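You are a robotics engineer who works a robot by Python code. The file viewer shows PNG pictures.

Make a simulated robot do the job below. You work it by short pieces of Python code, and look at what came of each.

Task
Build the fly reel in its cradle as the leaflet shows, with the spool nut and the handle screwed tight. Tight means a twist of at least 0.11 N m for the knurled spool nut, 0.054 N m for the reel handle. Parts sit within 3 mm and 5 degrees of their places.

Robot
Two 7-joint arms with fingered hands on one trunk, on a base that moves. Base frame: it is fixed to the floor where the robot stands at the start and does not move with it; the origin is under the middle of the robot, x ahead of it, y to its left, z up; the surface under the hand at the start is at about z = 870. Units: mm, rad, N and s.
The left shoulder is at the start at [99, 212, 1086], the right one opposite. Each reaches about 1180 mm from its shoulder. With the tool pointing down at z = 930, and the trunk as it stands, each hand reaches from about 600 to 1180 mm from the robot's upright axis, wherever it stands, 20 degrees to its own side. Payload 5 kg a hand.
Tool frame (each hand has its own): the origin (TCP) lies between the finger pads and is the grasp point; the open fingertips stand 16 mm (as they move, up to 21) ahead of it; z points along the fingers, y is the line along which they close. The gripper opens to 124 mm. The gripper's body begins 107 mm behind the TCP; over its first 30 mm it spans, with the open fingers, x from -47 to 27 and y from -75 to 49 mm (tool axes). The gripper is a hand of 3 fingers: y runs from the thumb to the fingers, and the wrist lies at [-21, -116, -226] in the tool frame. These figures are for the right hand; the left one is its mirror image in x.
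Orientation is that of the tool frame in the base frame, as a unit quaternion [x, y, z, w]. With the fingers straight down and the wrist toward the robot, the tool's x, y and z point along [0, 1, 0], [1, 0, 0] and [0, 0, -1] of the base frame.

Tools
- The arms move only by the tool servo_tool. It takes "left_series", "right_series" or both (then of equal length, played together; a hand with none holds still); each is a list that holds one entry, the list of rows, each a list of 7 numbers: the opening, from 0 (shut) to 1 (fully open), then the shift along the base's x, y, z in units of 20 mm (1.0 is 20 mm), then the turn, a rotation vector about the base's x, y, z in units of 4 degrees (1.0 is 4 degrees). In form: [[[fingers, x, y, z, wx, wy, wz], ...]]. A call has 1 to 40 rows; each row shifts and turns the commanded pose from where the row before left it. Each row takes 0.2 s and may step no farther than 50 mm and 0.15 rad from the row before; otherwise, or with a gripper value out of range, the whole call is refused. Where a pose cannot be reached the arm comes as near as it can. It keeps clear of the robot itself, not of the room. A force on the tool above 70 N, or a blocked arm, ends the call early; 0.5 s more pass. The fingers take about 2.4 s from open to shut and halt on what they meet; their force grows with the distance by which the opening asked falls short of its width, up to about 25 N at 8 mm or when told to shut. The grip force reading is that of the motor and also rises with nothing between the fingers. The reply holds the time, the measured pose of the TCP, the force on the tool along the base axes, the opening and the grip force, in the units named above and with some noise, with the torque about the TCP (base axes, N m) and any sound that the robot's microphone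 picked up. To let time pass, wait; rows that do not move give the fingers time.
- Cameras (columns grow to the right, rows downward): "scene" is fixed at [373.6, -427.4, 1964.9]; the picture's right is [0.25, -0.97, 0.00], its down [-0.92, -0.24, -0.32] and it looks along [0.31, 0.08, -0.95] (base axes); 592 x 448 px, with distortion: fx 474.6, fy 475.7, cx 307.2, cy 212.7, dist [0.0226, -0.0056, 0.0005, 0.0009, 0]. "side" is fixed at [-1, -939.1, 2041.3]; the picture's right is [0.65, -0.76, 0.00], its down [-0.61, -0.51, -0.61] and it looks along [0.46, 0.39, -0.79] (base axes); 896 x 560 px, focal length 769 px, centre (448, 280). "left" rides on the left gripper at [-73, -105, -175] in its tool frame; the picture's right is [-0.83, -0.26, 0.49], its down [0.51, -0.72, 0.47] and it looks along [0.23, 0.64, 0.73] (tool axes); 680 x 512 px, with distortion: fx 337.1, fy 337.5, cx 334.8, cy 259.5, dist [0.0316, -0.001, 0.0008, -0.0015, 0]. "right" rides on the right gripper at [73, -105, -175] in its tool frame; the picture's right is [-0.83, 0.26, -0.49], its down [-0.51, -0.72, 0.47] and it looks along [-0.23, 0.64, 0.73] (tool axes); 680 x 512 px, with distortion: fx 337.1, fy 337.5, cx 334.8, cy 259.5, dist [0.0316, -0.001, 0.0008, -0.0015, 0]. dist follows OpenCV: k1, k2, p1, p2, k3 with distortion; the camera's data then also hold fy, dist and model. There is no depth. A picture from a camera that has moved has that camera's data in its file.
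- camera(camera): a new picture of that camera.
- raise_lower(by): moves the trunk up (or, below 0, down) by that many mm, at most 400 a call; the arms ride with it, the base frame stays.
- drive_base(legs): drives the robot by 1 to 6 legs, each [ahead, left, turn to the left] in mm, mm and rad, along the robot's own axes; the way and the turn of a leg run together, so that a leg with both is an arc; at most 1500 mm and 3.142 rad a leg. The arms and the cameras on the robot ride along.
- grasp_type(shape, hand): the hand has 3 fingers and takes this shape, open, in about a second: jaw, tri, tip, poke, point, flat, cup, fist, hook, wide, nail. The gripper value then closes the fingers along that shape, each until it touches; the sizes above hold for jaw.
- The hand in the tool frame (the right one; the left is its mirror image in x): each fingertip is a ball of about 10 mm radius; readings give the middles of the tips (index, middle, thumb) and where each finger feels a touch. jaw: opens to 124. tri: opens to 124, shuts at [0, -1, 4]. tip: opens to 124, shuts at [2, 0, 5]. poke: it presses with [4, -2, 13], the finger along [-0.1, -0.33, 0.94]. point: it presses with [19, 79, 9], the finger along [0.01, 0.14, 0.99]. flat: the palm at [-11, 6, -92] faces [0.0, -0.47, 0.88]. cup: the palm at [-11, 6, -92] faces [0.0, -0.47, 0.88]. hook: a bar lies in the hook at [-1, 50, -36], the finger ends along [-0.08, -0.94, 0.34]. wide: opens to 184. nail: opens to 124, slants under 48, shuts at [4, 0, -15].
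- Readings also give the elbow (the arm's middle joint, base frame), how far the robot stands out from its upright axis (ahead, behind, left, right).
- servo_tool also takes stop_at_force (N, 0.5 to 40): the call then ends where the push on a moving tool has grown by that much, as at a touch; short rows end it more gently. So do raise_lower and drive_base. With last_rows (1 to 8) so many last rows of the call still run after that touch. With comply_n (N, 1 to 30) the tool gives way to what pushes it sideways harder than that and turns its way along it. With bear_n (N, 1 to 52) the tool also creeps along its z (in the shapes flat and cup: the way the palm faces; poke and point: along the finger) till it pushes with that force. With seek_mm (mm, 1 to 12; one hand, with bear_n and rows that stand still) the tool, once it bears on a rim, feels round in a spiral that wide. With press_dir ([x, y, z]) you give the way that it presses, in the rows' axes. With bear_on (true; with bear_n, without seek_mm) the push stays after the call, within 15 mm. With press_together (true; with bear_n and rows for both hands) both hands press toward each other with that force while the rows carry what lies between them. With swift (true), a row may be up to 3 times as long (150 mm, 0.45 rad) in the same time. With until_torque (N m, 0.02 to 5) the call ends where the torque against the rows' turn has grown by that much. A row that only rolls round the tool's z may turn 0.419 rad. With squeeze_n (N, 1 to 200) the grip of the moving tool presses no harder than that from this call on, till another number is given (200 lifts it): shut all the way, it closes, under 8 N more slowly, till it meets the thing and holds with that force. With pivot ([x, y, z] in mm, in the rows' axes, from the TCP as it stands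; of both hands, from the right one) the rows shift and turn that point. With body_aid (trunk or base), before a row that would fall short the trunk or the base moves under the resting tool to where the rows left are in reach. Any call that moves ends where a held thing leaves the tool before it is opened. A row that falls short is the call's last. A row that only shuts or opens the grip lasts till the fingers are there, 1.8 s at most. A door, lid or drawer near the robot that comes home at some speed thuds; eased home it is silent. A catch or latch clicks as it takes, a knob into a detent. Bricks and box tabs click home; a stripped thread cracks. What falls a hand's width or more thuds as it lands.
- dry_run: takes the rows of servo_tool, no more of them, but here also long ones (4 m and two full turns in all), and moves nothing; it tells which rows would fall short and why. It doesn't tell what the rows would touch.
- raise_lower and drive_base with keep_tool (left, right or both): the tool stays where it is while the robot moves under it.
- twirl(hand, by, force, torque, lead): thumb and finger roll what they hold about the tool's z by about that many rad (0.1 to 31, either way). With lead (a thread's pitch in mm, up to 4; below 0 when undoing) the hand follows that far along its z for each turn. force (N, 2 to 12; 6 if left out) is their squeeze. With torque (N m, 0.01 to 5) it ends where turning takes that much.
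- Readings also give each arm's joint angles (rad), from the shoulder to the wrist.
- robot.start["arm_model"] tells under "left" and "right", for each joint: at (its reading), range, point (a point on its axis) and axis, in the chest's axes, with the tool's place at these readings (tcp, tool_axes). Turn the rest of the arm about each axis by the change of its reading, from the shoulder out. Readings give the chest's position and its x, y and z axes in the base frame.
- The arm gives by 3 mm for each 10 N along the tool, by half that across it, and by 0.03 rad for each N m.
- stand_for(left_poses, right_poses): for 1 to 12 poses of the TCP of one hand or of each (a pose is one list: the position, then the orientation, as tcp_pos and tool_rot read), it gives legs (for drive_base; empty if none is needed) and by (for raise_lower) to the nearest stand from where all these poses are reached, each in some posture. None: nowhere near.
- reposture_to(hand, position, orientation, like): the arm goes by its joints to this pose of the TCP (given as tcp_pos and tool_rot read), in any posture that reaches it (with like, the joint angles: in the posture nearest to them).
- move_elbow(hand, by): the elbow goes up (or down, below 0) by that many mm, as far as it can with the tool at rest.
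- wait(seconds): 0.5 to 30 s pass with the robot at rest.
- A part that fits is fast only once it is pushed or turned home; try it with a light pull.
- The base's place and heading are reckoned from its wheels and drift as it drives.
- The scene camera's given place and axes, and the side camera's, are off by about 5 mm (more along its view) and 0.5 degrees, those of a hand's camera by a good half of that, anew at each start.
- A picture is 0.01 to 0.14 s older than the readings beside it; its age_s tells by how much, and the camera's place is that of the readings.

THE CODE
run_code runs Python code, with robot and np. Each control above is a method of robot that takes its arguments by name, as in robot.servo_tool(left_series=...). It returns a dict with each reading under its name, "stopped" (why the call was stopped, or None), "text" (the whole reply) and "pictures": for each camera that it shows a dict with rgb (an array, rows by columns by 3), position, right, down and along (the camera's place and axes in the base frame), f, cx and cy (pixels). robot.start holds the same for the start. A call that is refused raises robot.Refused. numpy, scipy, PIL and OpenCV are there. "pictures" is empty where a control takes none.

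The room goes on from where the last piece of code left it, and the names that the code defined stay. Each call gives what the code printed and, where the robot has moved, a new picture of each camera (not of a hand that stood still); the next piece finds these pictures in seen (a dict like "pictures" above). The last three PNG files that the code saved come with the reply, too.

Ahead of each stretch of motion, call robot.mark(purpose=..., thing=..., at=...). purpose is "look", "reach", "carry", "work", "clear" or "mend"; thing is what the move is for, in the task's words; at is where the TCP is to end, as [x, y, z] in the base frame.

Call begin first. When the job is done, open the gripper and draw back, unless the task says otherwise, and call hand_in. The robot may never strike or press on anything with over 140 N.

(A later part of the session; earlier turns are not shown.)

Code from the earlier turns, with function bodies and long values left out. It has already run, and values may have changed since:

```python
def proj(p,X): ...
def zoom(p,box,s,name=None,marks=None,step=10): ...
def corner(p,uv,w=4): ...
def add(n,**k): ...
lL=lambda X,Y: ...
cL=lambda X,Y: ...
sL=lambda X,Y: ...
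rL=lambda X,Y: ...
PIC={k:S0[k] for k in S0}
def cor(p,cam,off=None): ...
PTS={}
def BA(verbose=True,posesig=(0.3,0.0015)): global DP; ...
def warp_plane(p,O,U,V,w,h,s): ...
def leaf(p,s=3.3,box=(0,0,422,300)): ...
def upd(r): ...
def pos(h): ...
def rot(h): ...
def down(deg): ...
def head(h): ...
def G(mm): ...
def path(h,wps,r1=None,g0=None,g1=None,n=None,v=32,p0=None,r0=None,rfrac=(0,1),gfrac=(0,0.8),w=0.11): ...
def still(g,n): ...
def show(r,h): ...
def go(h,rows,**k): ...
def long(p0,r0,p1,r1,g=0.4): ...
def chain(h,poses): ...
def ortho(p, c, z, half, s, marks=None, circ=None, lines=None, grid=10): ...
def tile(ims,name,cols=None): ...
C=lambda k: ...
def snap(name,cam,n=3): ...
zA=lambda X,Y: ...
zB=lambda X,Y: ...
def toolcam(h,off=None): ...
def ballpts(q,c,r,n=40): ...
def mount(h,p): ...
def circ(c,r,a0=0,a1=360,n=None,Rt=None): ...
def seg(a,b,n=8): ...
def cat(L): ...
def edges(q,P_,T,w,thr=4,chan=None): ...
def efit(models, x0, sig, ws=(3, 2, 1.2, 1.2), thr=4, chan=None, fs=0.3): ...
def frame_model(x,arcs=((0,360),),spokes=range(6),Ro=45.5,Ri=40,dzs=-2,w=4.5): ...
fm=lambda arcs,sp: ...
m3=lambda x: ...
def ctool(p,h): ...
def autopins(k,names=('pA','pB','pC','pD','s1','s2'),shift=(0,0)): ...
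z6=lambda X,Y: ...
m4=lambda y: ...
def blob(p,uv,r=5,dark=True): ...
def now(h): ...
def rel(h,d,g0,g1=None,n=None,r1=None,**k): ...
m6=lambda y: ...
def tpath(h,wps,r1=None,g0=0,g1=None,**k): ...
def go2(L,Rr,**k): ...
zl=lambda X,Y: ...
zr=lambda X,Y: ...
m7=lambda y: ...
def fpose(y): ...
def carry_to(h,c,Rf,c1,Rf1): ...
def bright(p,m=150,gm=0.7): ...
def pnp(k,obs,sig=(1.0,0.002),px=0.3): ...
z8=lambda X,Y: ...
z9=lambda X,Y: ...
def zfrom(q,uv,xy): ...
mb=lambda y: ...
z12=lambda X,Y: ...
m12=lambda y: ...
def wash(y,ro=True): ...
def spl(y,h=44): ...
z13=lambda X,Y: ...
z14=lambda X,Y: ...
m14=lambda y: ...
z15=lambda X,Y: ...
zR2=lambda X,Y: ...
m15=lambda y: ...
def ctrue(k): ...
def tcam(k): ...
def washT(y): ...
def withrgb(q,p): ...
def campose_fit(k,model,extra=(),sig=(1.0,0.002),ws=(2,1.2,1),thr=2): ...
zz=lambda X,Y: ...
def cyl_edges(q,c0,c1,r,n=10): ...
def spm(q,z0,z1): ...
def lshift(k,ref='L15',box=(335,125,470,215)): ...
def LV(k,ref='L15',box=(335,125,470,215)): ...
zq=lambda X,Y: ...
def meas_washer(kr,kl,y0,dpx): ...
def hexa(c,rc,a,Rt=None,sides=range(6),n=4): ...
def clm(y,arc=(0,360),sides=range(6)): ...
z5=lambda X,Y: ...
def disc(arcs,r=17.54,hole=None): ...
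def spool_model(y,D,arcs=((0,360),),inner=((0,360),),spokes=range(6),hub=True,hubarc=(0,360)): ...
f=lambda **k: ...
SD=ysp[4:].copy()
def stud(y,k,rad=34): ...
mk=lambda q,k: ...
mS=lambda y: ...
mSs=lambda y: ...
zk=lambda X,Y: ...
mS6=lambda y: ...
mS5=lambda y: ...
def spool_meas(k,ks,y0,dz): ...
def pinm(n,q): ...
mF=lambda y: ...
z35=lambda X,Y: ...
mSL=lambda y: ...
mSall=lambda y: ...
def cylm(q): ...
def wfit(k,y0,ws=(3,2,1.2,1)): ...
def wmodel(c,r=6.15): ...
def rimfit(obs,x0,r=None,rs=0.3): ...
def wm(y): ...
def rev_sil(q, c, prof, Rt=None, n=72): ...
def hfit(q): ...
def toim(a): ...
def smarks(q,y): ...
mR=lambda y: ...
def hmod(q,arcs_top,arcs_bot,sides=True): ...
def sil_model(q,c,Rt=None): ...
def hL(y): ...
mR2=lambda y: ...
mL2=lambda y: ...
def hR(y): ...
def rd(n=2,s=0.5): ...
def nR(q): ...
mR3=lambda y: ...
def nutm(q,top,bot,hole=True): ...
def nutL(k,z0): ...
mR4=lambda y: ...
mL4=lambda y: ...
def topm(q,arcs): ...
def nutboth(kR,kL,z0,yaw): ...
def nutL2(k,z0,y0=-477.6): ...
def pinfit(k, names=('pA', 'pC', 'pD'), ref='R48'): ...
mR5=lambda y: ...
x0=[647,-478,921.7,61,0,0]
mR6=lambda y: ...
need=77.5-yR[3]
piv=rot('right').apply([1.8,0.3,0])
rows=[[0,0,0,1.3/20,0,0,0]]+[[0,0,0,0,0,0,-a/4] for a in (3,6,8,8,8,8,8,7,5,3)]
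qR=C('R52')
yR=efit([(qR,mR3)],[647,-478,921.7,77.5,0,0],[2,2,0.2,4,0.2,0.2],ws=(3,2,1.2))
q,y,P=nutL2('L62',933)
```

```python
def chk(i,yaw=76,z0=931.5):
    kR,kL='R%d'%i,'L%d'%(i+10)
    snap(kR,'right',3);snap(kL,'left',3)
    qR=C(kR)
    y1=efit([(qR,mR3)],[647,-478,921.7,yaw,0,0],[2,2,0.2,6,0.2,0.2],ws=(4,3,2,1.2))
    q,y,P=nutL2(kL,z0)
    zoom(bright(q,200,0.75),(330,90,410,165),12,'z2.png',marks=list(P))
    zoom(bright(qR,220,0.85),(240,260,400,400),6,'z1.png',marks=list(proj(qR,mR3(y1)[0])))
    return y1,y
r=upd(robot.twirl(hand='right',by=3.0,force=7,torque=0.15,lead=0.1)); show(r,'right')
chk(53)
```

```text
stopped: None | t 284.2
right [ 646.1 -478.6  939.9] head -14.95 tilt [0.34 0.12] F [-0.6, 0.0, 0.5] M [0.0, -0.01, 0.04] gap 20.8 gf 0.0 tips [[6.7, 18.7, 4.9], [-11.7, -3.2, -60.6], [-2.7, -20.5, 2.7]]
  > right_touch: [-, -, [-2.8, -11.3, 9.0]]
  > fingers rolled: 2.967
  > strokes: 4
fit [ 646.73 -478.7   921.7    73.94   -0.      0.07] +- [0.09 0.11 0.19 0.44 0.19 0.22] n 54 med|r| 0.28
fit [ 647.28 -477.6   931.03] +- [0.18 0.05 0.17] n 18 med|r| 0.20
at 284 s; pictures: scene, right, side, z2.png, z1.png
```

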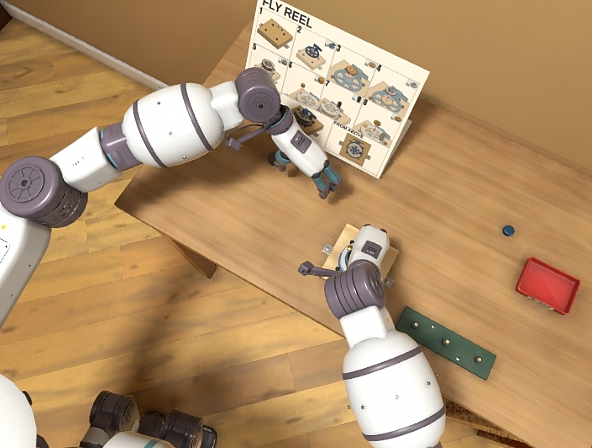

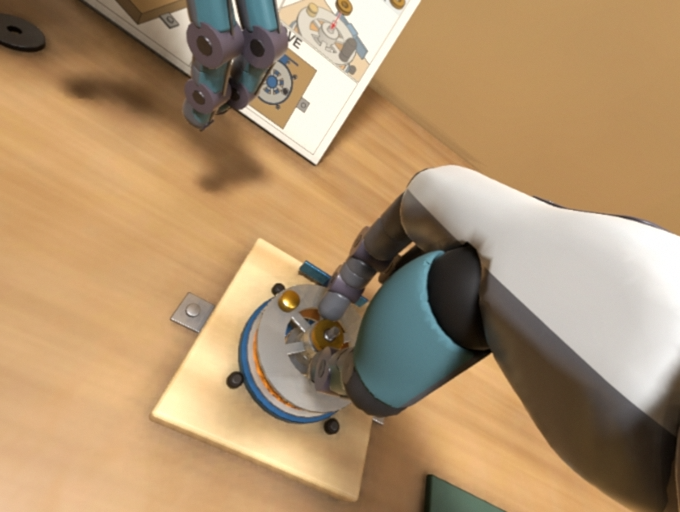

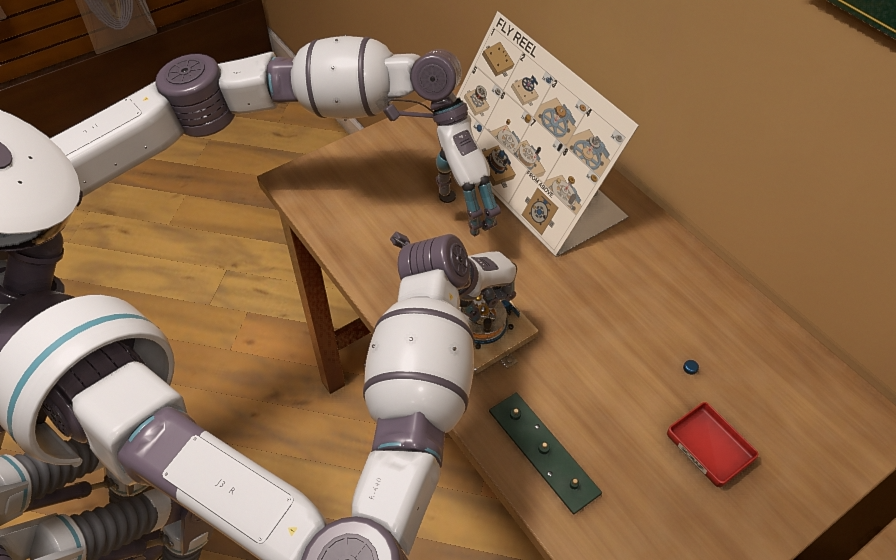

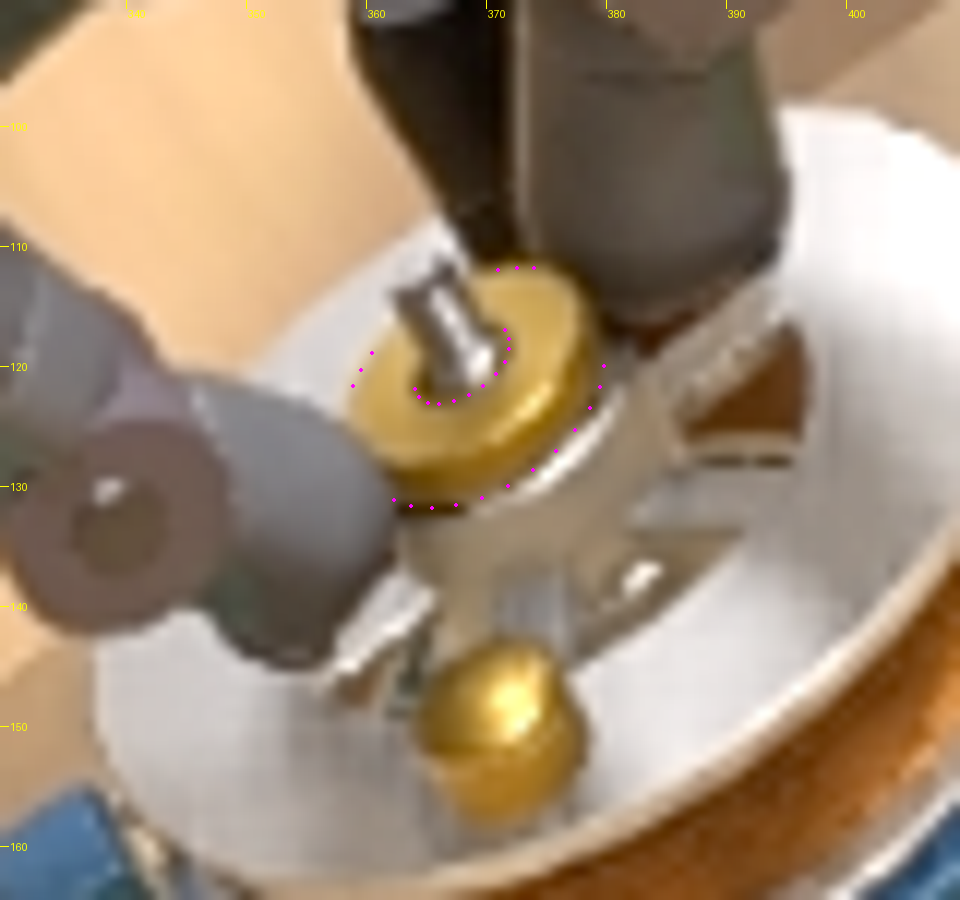

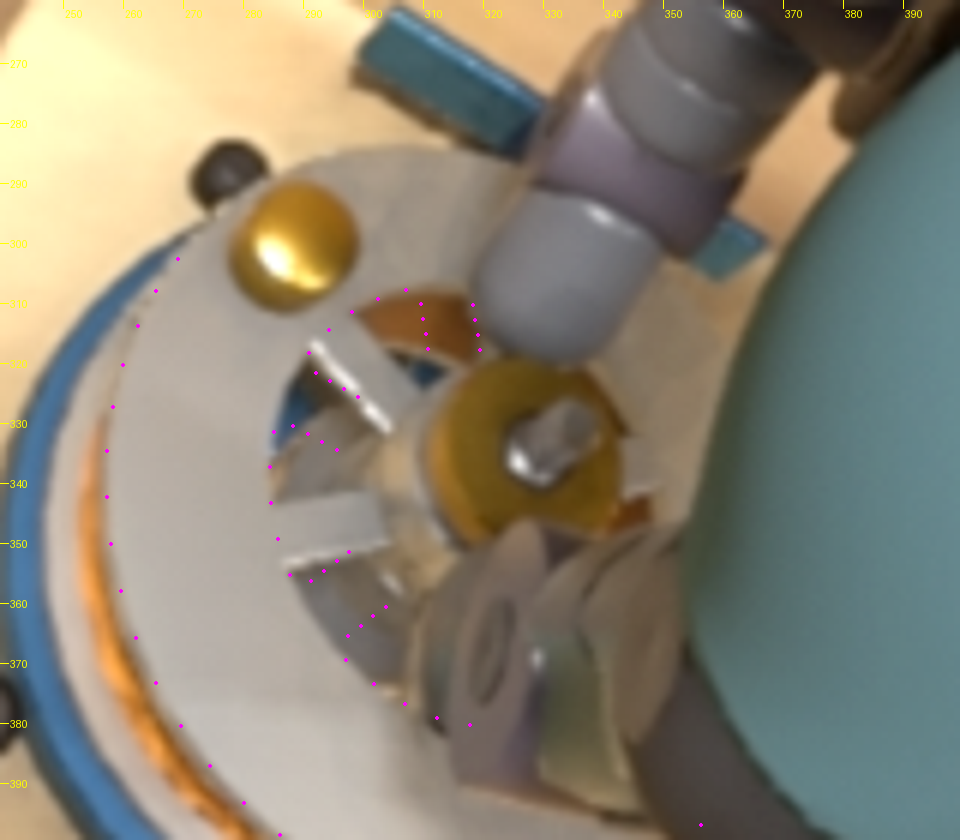

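```python
ims=[]
for k in ('L29','L30','L31','L32','L33','L34'):
    ims.append(zoom(PIC[k],(250,240,450,440),2.6))
tile(ims,'z1.png',3)
L_=[]
for k in PIC:
    if k[0] in 'LR' and k[1:].isdigit():
        q=C(k); X=PTS['st1']; u=proj(q,X)[0]; d=np.linalg.norm(q['position']-X)
        if 15<u[0]<665 and 15<u[1]<497 and (X-q['position'])@q['along']>0.3*d: L_.append((round(d),k,u.round()))
L_.sort(key=lambda x:x[0]); print(L_[:30])
```

```text
[(205, 'L30', array([299., 382.])), (206, 'L29', array([299., 382.])), (259, 'L15', array([351., 405.])), (260, 'L16', array([350., 403.])), (260, 'L17', array([350., 403.])), (260, 'L18', array([350., 403.])), (260, 'L19', array([350., 403.])), (260, 'L20', array([350., 403.])), (260, 'L21', array([350., 403.])), (260, 'L22', array([350., 403.])), (260, 'L23', array([350., 403.])), (260, 'L24', array([350., 403.])), (260, 'L25', array([350., 403.])), (260, 'L26', array([350., 403.])), (260, 'L27', array([350., 403.])), (260, 'L28', array([350., 403.])), (277, 'L35', array([333., 421.])), (277, 'L36', array([333., 420.])), (277, 'L37', array([333., 420.])), (277, 'L39', array([333., 419.])), (277, 'L40', array([333., 419.])), (277, 'L41', array([333., 419.])), (277, 'L42', array([333., 419.])), (277, 'L43', array([333., 419.])), (277, 'L44', array([333., 419.])), (277, 'L45', array([333., 419.])), (277, 'L46', array([333., 420.])), (277, 'L47', array([333., 420.])), (277, 'L48', array([333., 419.])), (277, 'L49', array([333., 419.]))]
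at 284 s; pictures: z1.png
```

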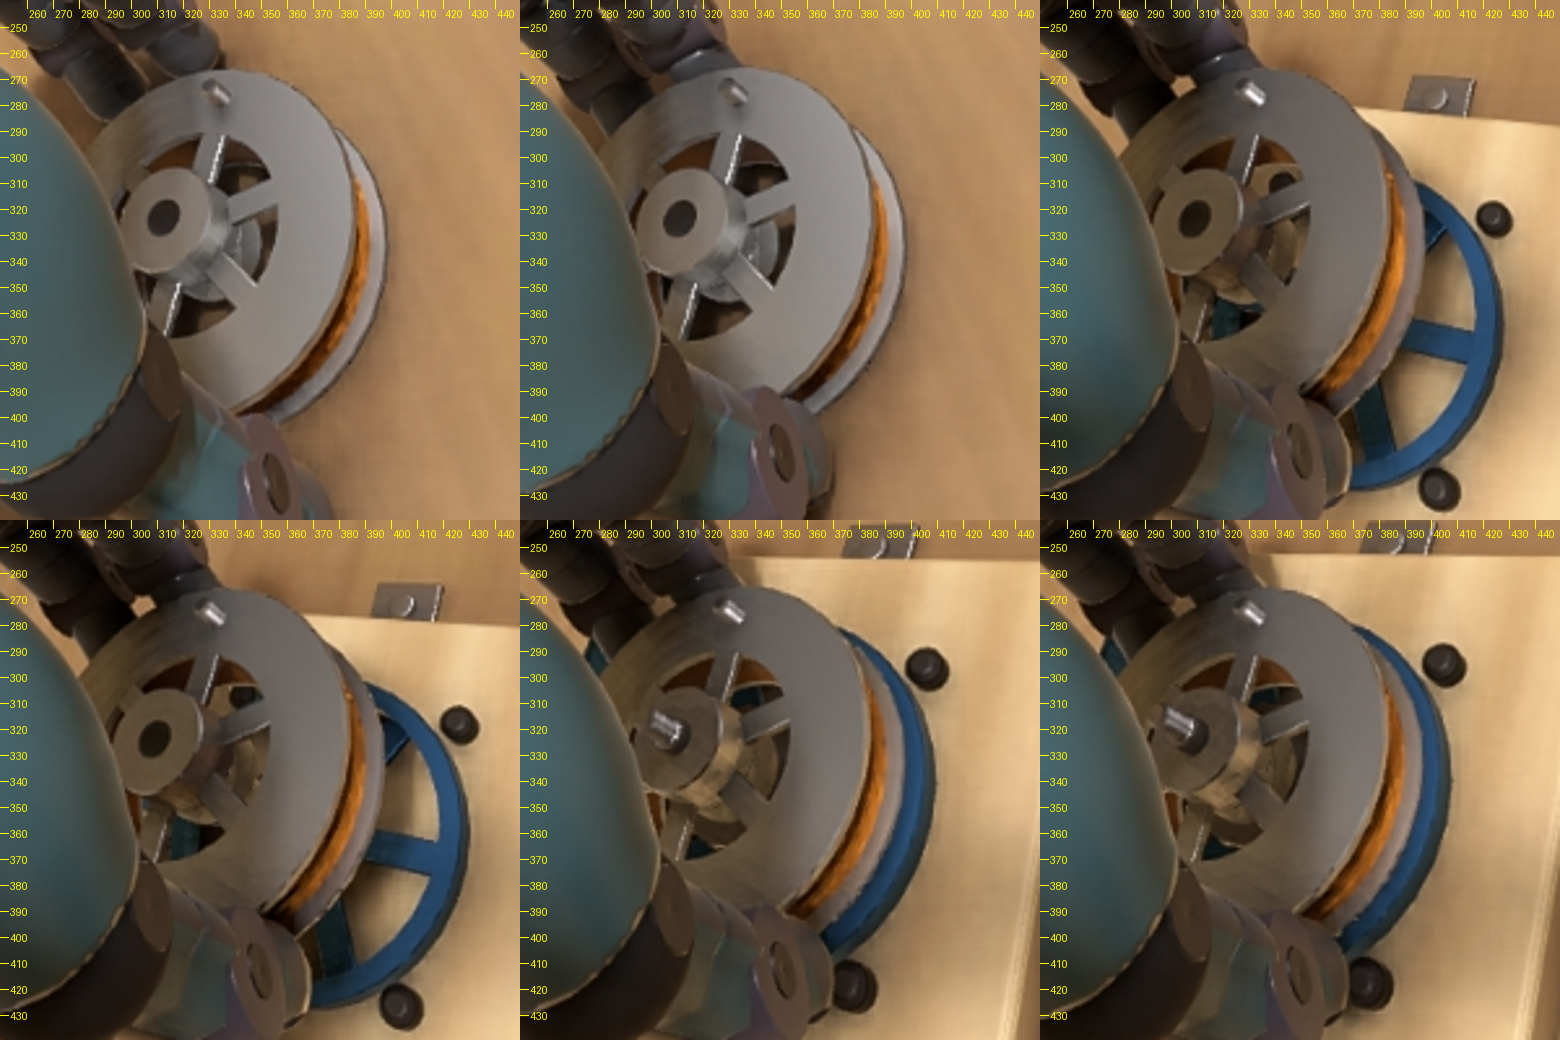

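```python
ims=[]
# tall stud, before the spool was moved
for k in ('L15','L28','L14','L13'):
    for n in ('st1','st2'):
        q=C(k);u=proj(q,PTS[n])[0]
        if 15<u[0]<665 and 15<u[1]<497: ims.append(zoom(PIC[k],(u[0]-15,u[1]-15,u[0]+15,u[1]+15),10))
tile(ims,'z1.png',4)
ims=[]
for k in ('L15','L21','L28','R6','R14','R17','L2','L4'):
    q=C(k);X=np.array([647.4,-478.6,925]) if k not in('L2','L4') else PTS['spin']-[0,0,20]
    u=proj(q,X)[0]; ims.append(zoom(PIC[k],(u[0]-35,u[1]-35,u[0]+35,u[1]+35),5.5))
tile(ims,'z2.png',4)
zoom(PIC['R51'],(490,0,680,260),5,'z3.png')
```

```text
at 284 s; pictures: z1.png, z2.png, z3.png
```

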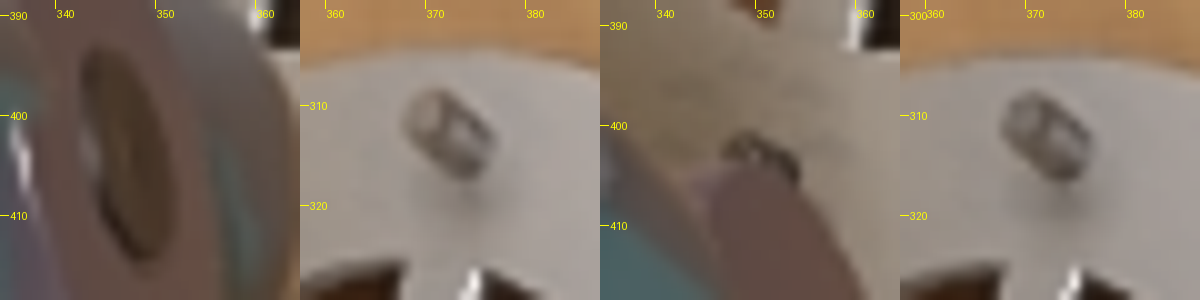

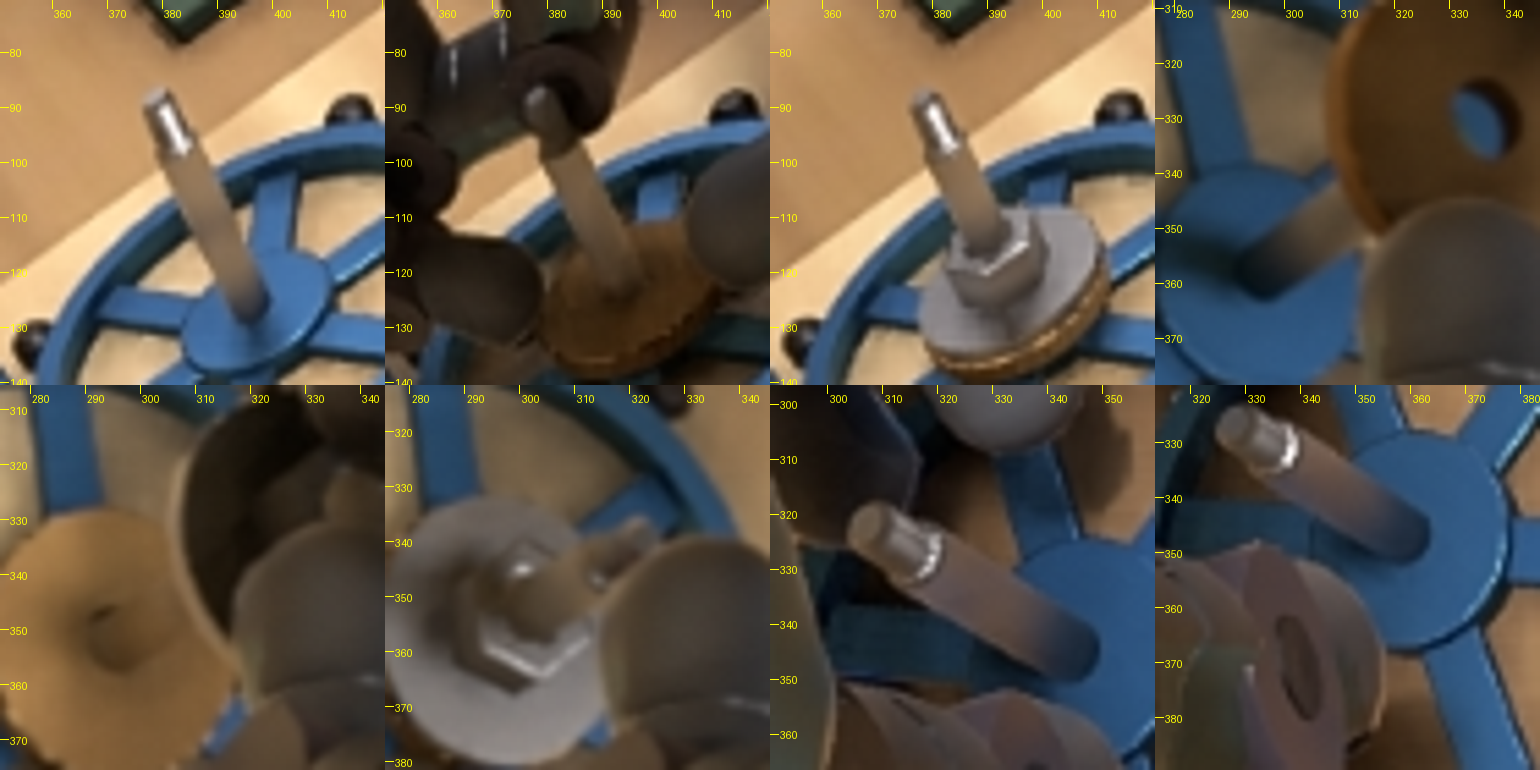

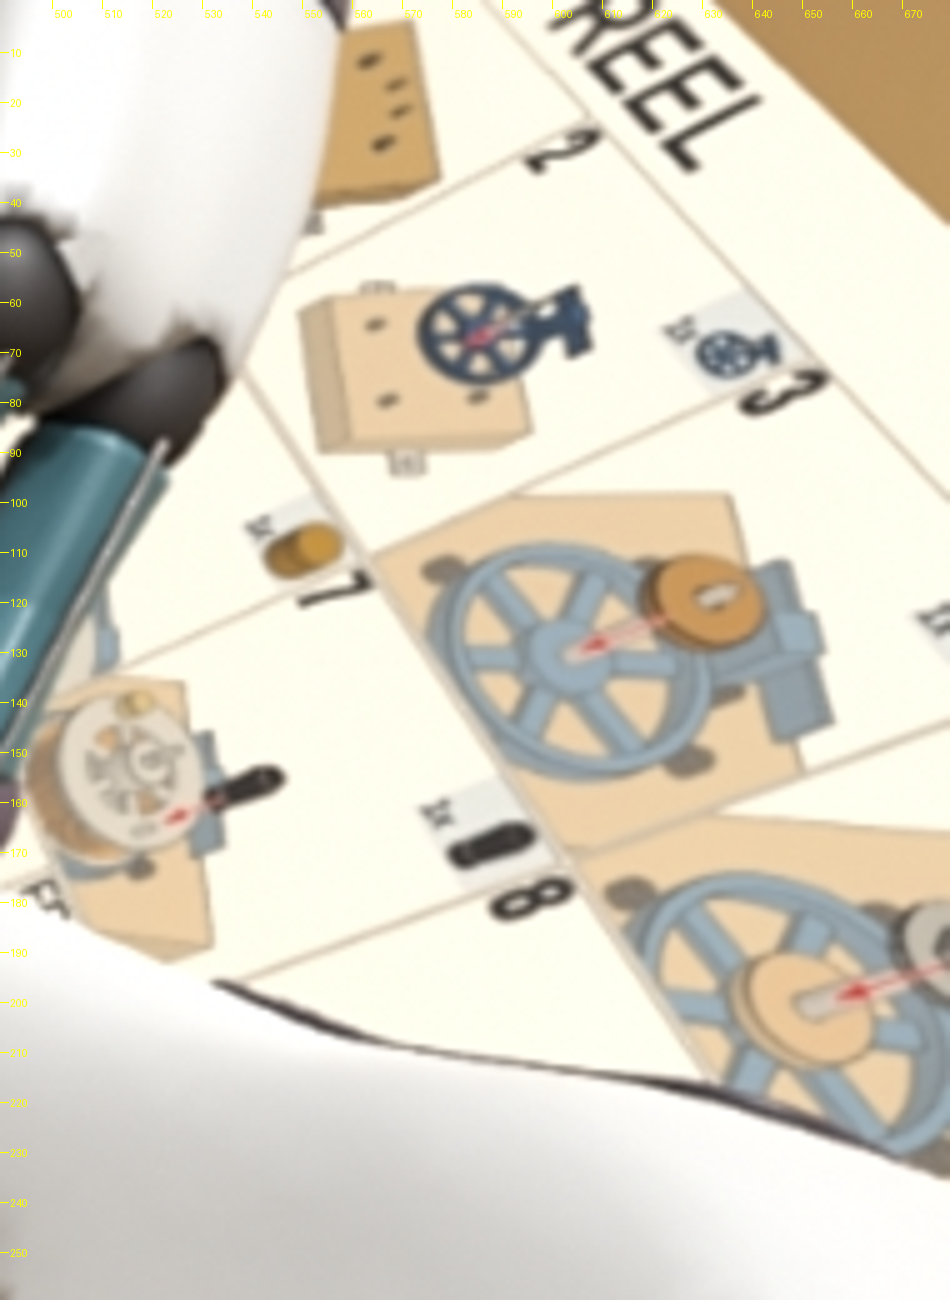

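```python
r=upd(robot.twirl(hand='right',by=9.0,force=4,torque=0.15,lead=0.01)); show(r,'right')
chk(54,yaw=45)
```

```text
stopped: None | t 312.1
right [ 646.1 -478.6  939.8] head -14.95 tilt [0.34 0.12] F [-0.4, -0.2, 0.2] M [-0.01, 0.01, -0.03] gap 21.2 gf 0.0 tips [[11.2, 20.8, 4.7], [-12.4, -4.0, -57.4], [-7.8, -19.7, 4.6]]
  > left_mean force: [0.07, 0.2, -0.04]
  > right_mean force: [0.24, 0.07, 0.49]
  > fingers rolled: 8.971
  > strokes: 13
fit [ 646.21 -479.21  921.68   40.7     0.05    0.02] +- [0.09 0.11 0.19 0.39 0.21 0.19] n 58 med|r| 0.42
fit [ 646.65 -477.6   930.92] +- [0.13 0.05 0.14] n 18 med|r| 0.06
at 312 s; pictures: scene, side, z2.png, z1.png
```

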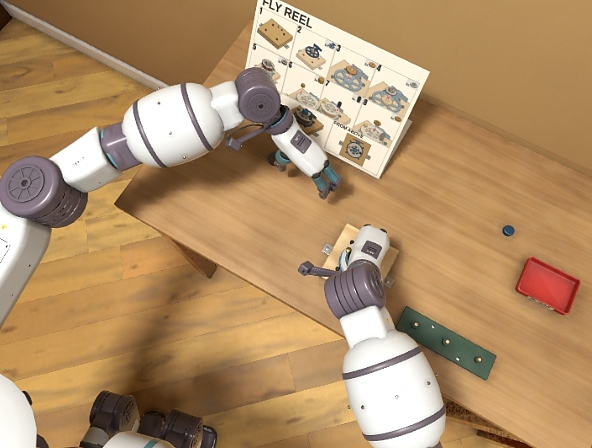

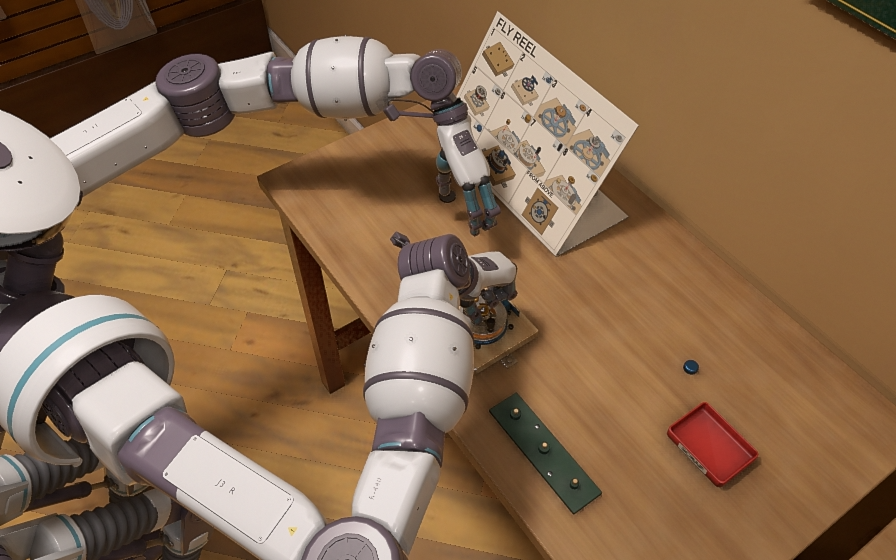

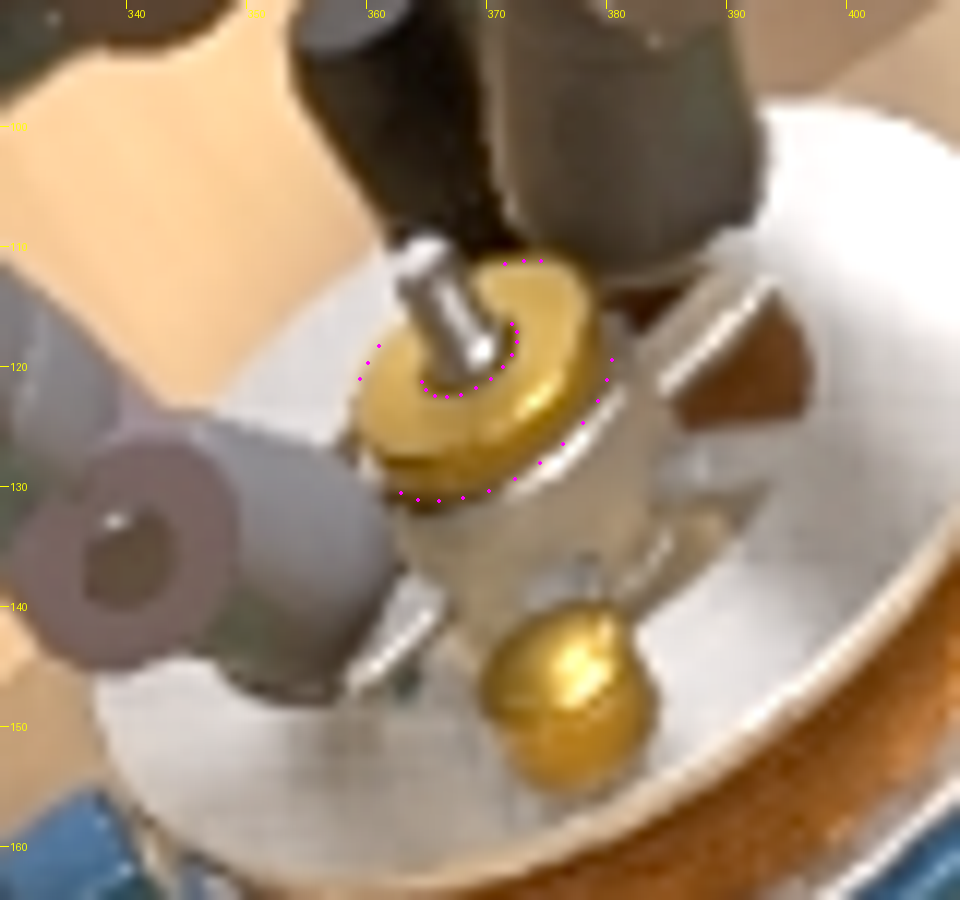

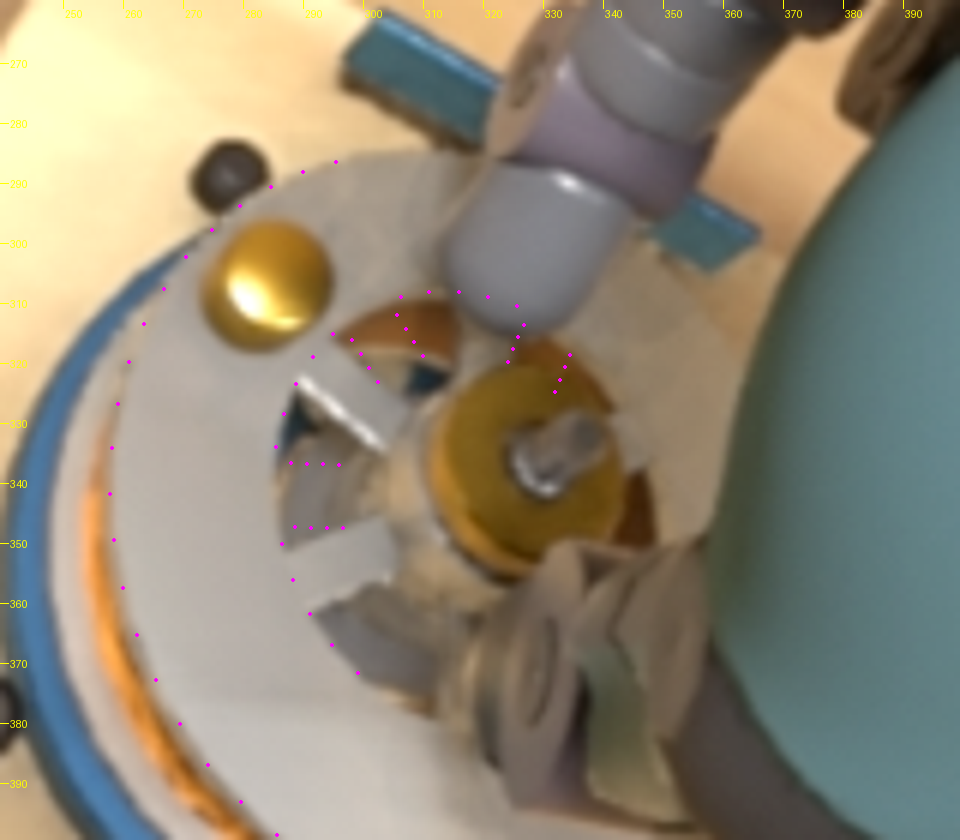

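```python
r=upd(robot.twirl(hand='right',by=11.0,force=5,torque=0.15,lead=0.01)); show(r,'right')
chk(55,yaw=61)
```

```text
stopped: None | t 344.3
right [ 645.7 -478.4  939.8] head -14.95 tilt [ 0.14 -0.18] F [1.0, 1.0, 0.1] M [-0.01, -0.01, -0.02] gap 16.5 gf 0.1 tips [[11.2, 20.8, 4.7], [-12.2, -4.0, -59.5], [-9.7, -18.2, 3.2]]
  > left_mean force: [-0.02, 0.06, -0.14]
  > right_mean force: [-0.85, 0.0, 0.3]
  > fingers rolled: 11.03
  > strokes: 15
fit [ 646.2  -479.33  921.73   64.39   -0.03    0.11] +- [0.1  0.1  0.19 0.28 0.2  0.25] n 62 med|r| 0.20
fit [ 648.46 -477.6   931.54] +- [0.13 0.05 0.16] n 18 med|r| 0.12
at 344 s; pictures: scene, side, z2.png, z1.png
```

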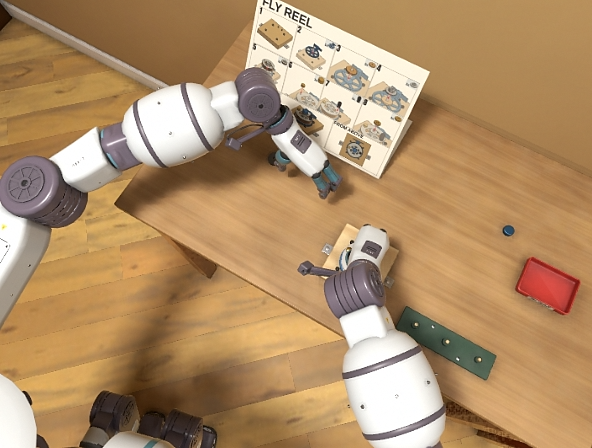

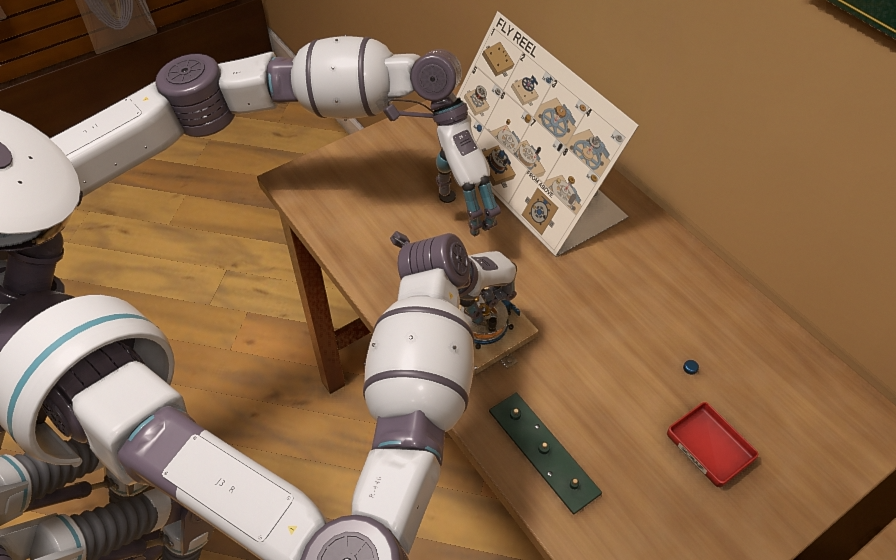

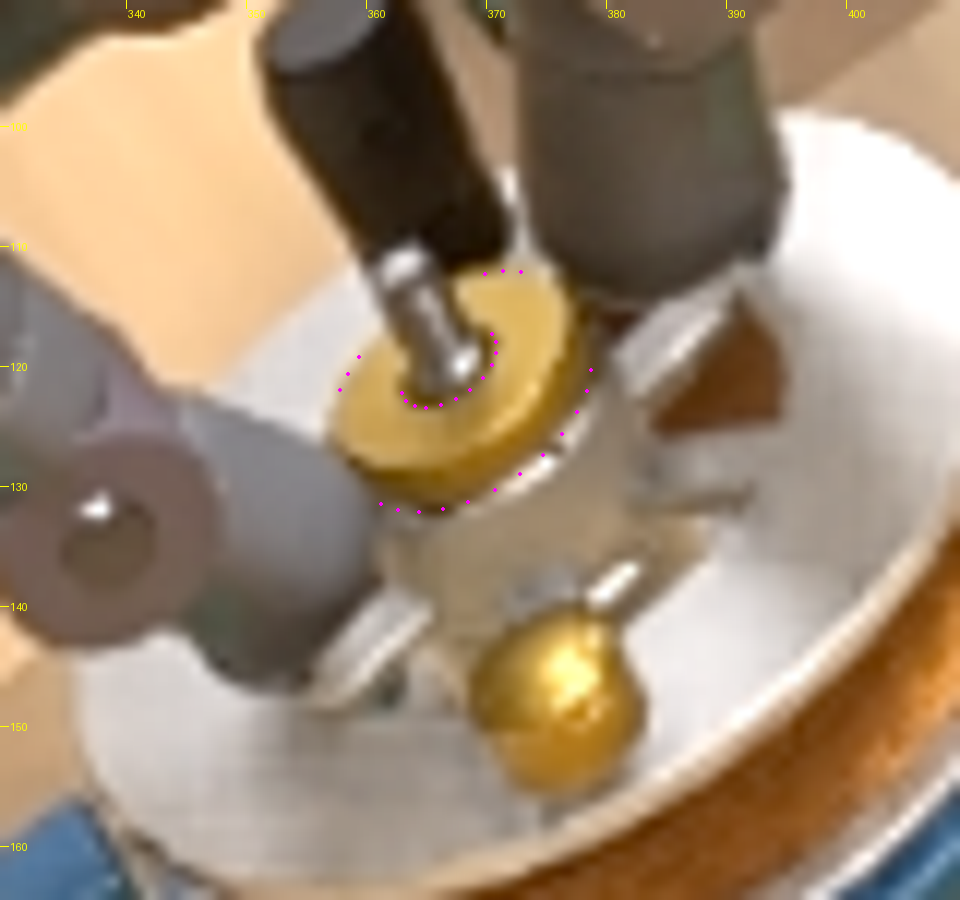

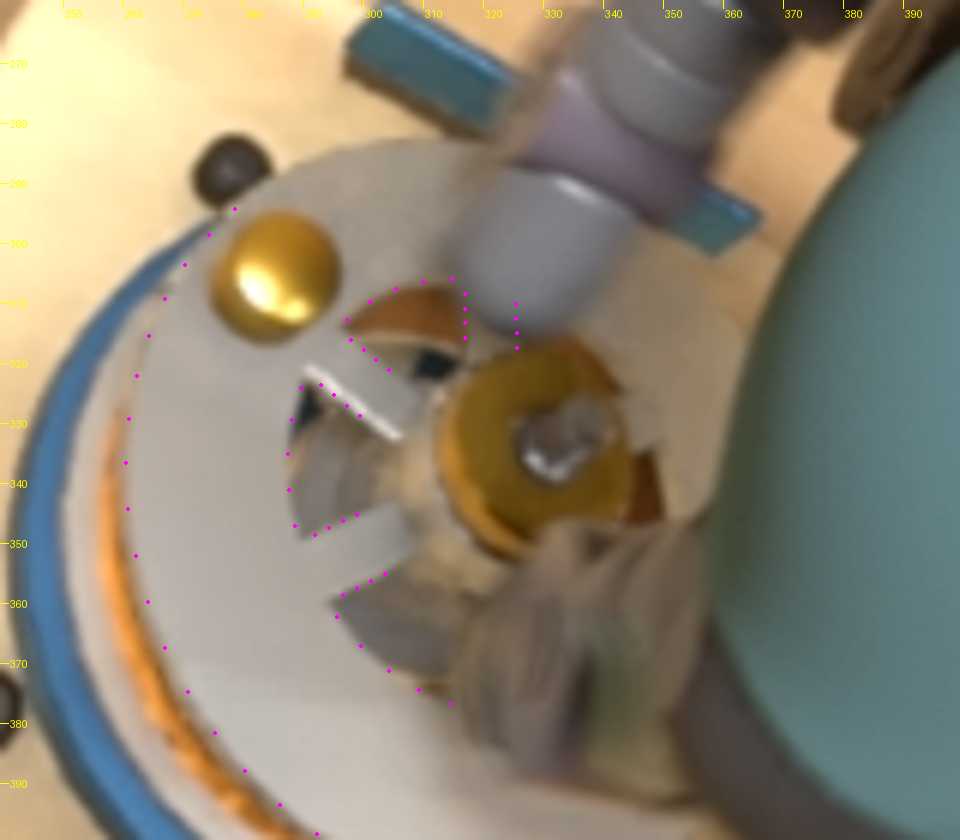

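```python
robot.mark(purpose="mend",thing="spool nut: take it off and start it afresh",at=[646,-479,939.5])
g=G(27)
r=go('right',[[g,0,0,0,0,0,0],[g,0,0,-1.6/20,0,0,0],[g,0,0,0,0,0,0]])
snap('R56','right',3); print(pinfit('R56'))
zoom(bright(PIC['R56'],200,0.75),(280,290,380,390),9,'z1.png',marks=list(proj(tcam('R56'),circ([1.4,-0.2,3.5],10.5,n=30)[0])))
```

```text
stopped: None | t 345.6
right [ 645.4 -479.2  938.2] head -14.95 tilt [ 0.14 -0.18] F [0.3, -0.7, 0.6] M [-0.01, 0.02, -0.03] gap 25.2 gf 0.1 tips [[2.8, 23.1, 4.8], [-12.9, -4.2, -57.6], [0.1, -23.5, 4.1]]
  > right joints allow a turn about the tool's z of: [2.443, -3.665]
R56 dp [ 0.57  0.56 -0.79] [-0.05  0.01 -0.02] res [-0.2 -0.1  0.2 -0.1  0.   0.2]
[ 645.64 -479.24  939.5 ]
at 346 s; pictures: scene, right, side, z1.png
```

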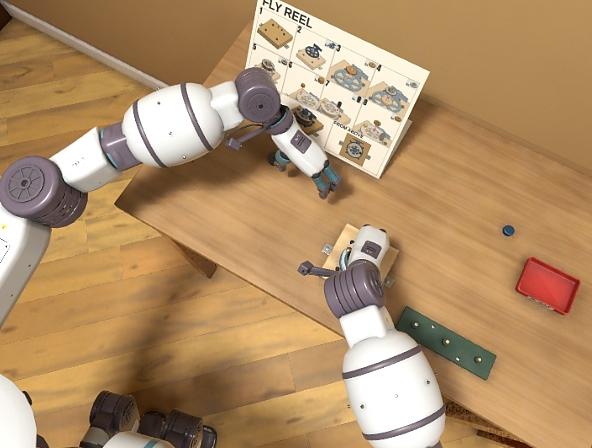

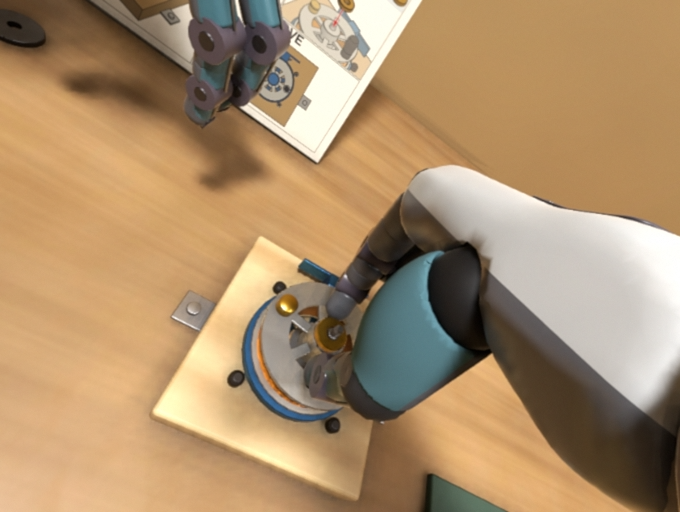

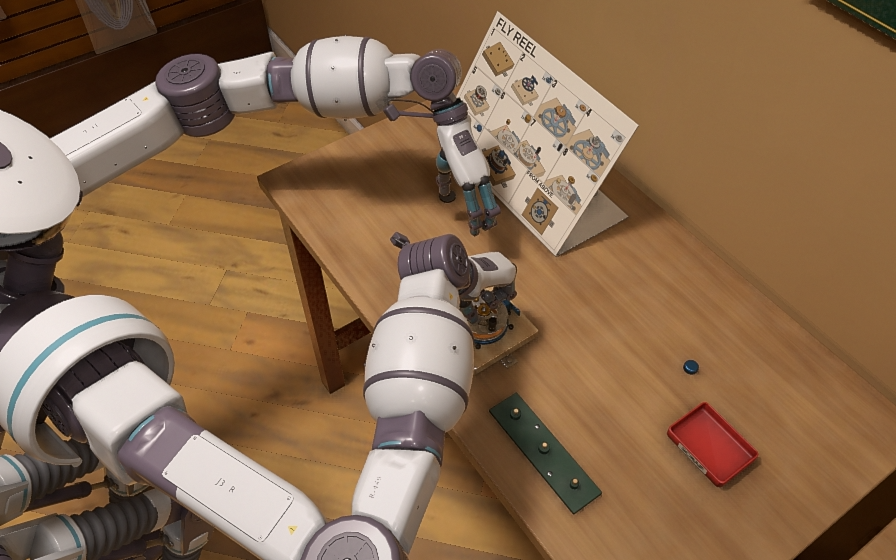

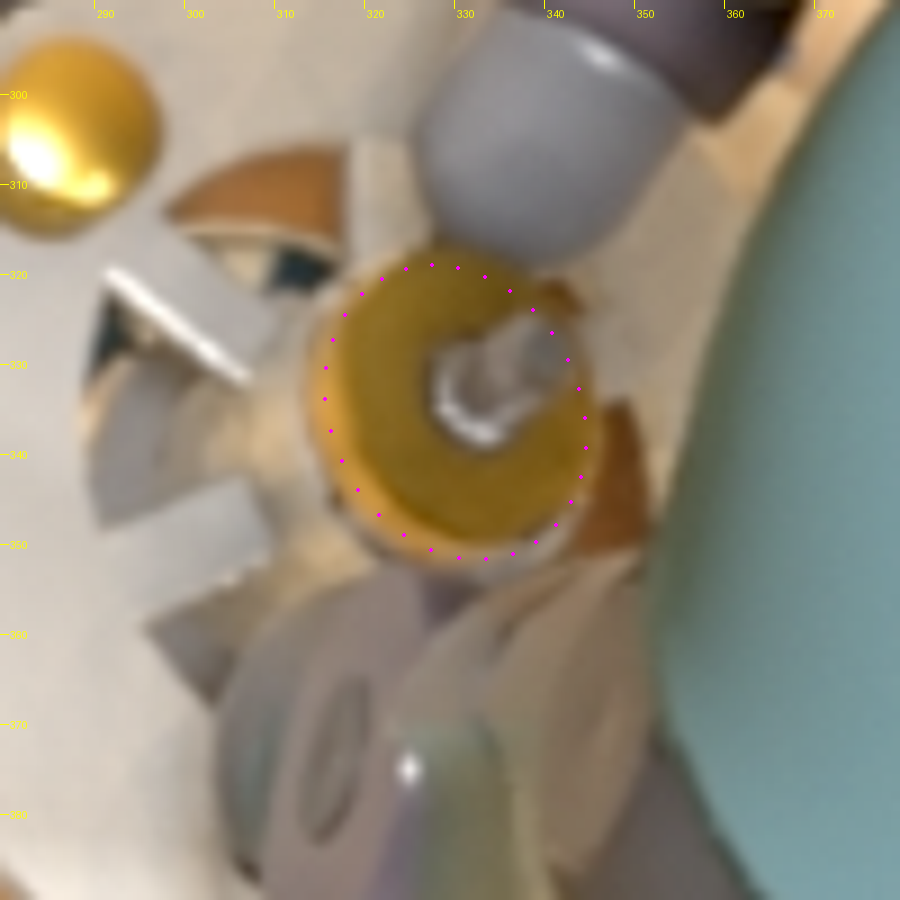

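```python
d=rot('right').apply([0,0.8,0])
r=go('right',[[G(24),d[0]/20,d[1]/20,0,0,0,0]]+still(0,3),squeeze_n=6)
r=go('right',[[0,0,0,1.0/20,0,0,0]]*4+still(0,4))
chk(57,yaw=64,z0=934)
```

```text
stopped: None | t 347.0
right [ 647.  -480.3  939. ] head -14.95 tilt [ 0.14 -0.18] F [0.2, -1.2, 2.5] M [0.01, 0.02, 0.02] gap 15.1 gf 5.2 tips [[2.3, 17.9, 5.4], [-13.3, -3.9, -63.6], [0.3, -18.9, 4.3]]
  > left_mean force: [-0.15, 0.0, -0.07]
  > right_mean force: [0.04, 0.08, 0.98]
  > right_touch: [[0.6, 12.7, 8.5], -, [1.3, -12.8, 7.9]]
  > right joints allow a turn about the tool's z of: [2.443, -3.665]
stopped: None | t 348.7
right [ 646.1 -480.4  941.9] head -14.95 tilt [ 0.14 -0.18] F [0.8, 0.0, -0.3] M [0.01, -0.02, -0.01] gap 14.8 gf 6.0 tips [[1.7, 17.1, 4.9], [-13.0, -3.5, -70.7], [0.1, -17.4, 3.2]]
  > left_mean force: [0.14, 0.23, -0.3]
  > right_mean force: [0.06, -0.04, -0.11]
  > right_touch: [[1.9, 11.0, 4.9], -, [-0.2, -10.4, 3.2]]
  > right joints allow a turn about the tool's z of: [2.443, -3.665]
fit [ 646.42 -478.12  921.66   62.93   -0.01    0.18] +- [0.09 0.1  0.2  0.3  0.19 0.42] n 65 med|r| 0.25
fit [ 648.75 -477.6   935.87] +- [0.14 0.05 0.14] n 17 med|r| 0.10
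at 349 s; pictures: scene, right, side, z2.png, z1.png
```

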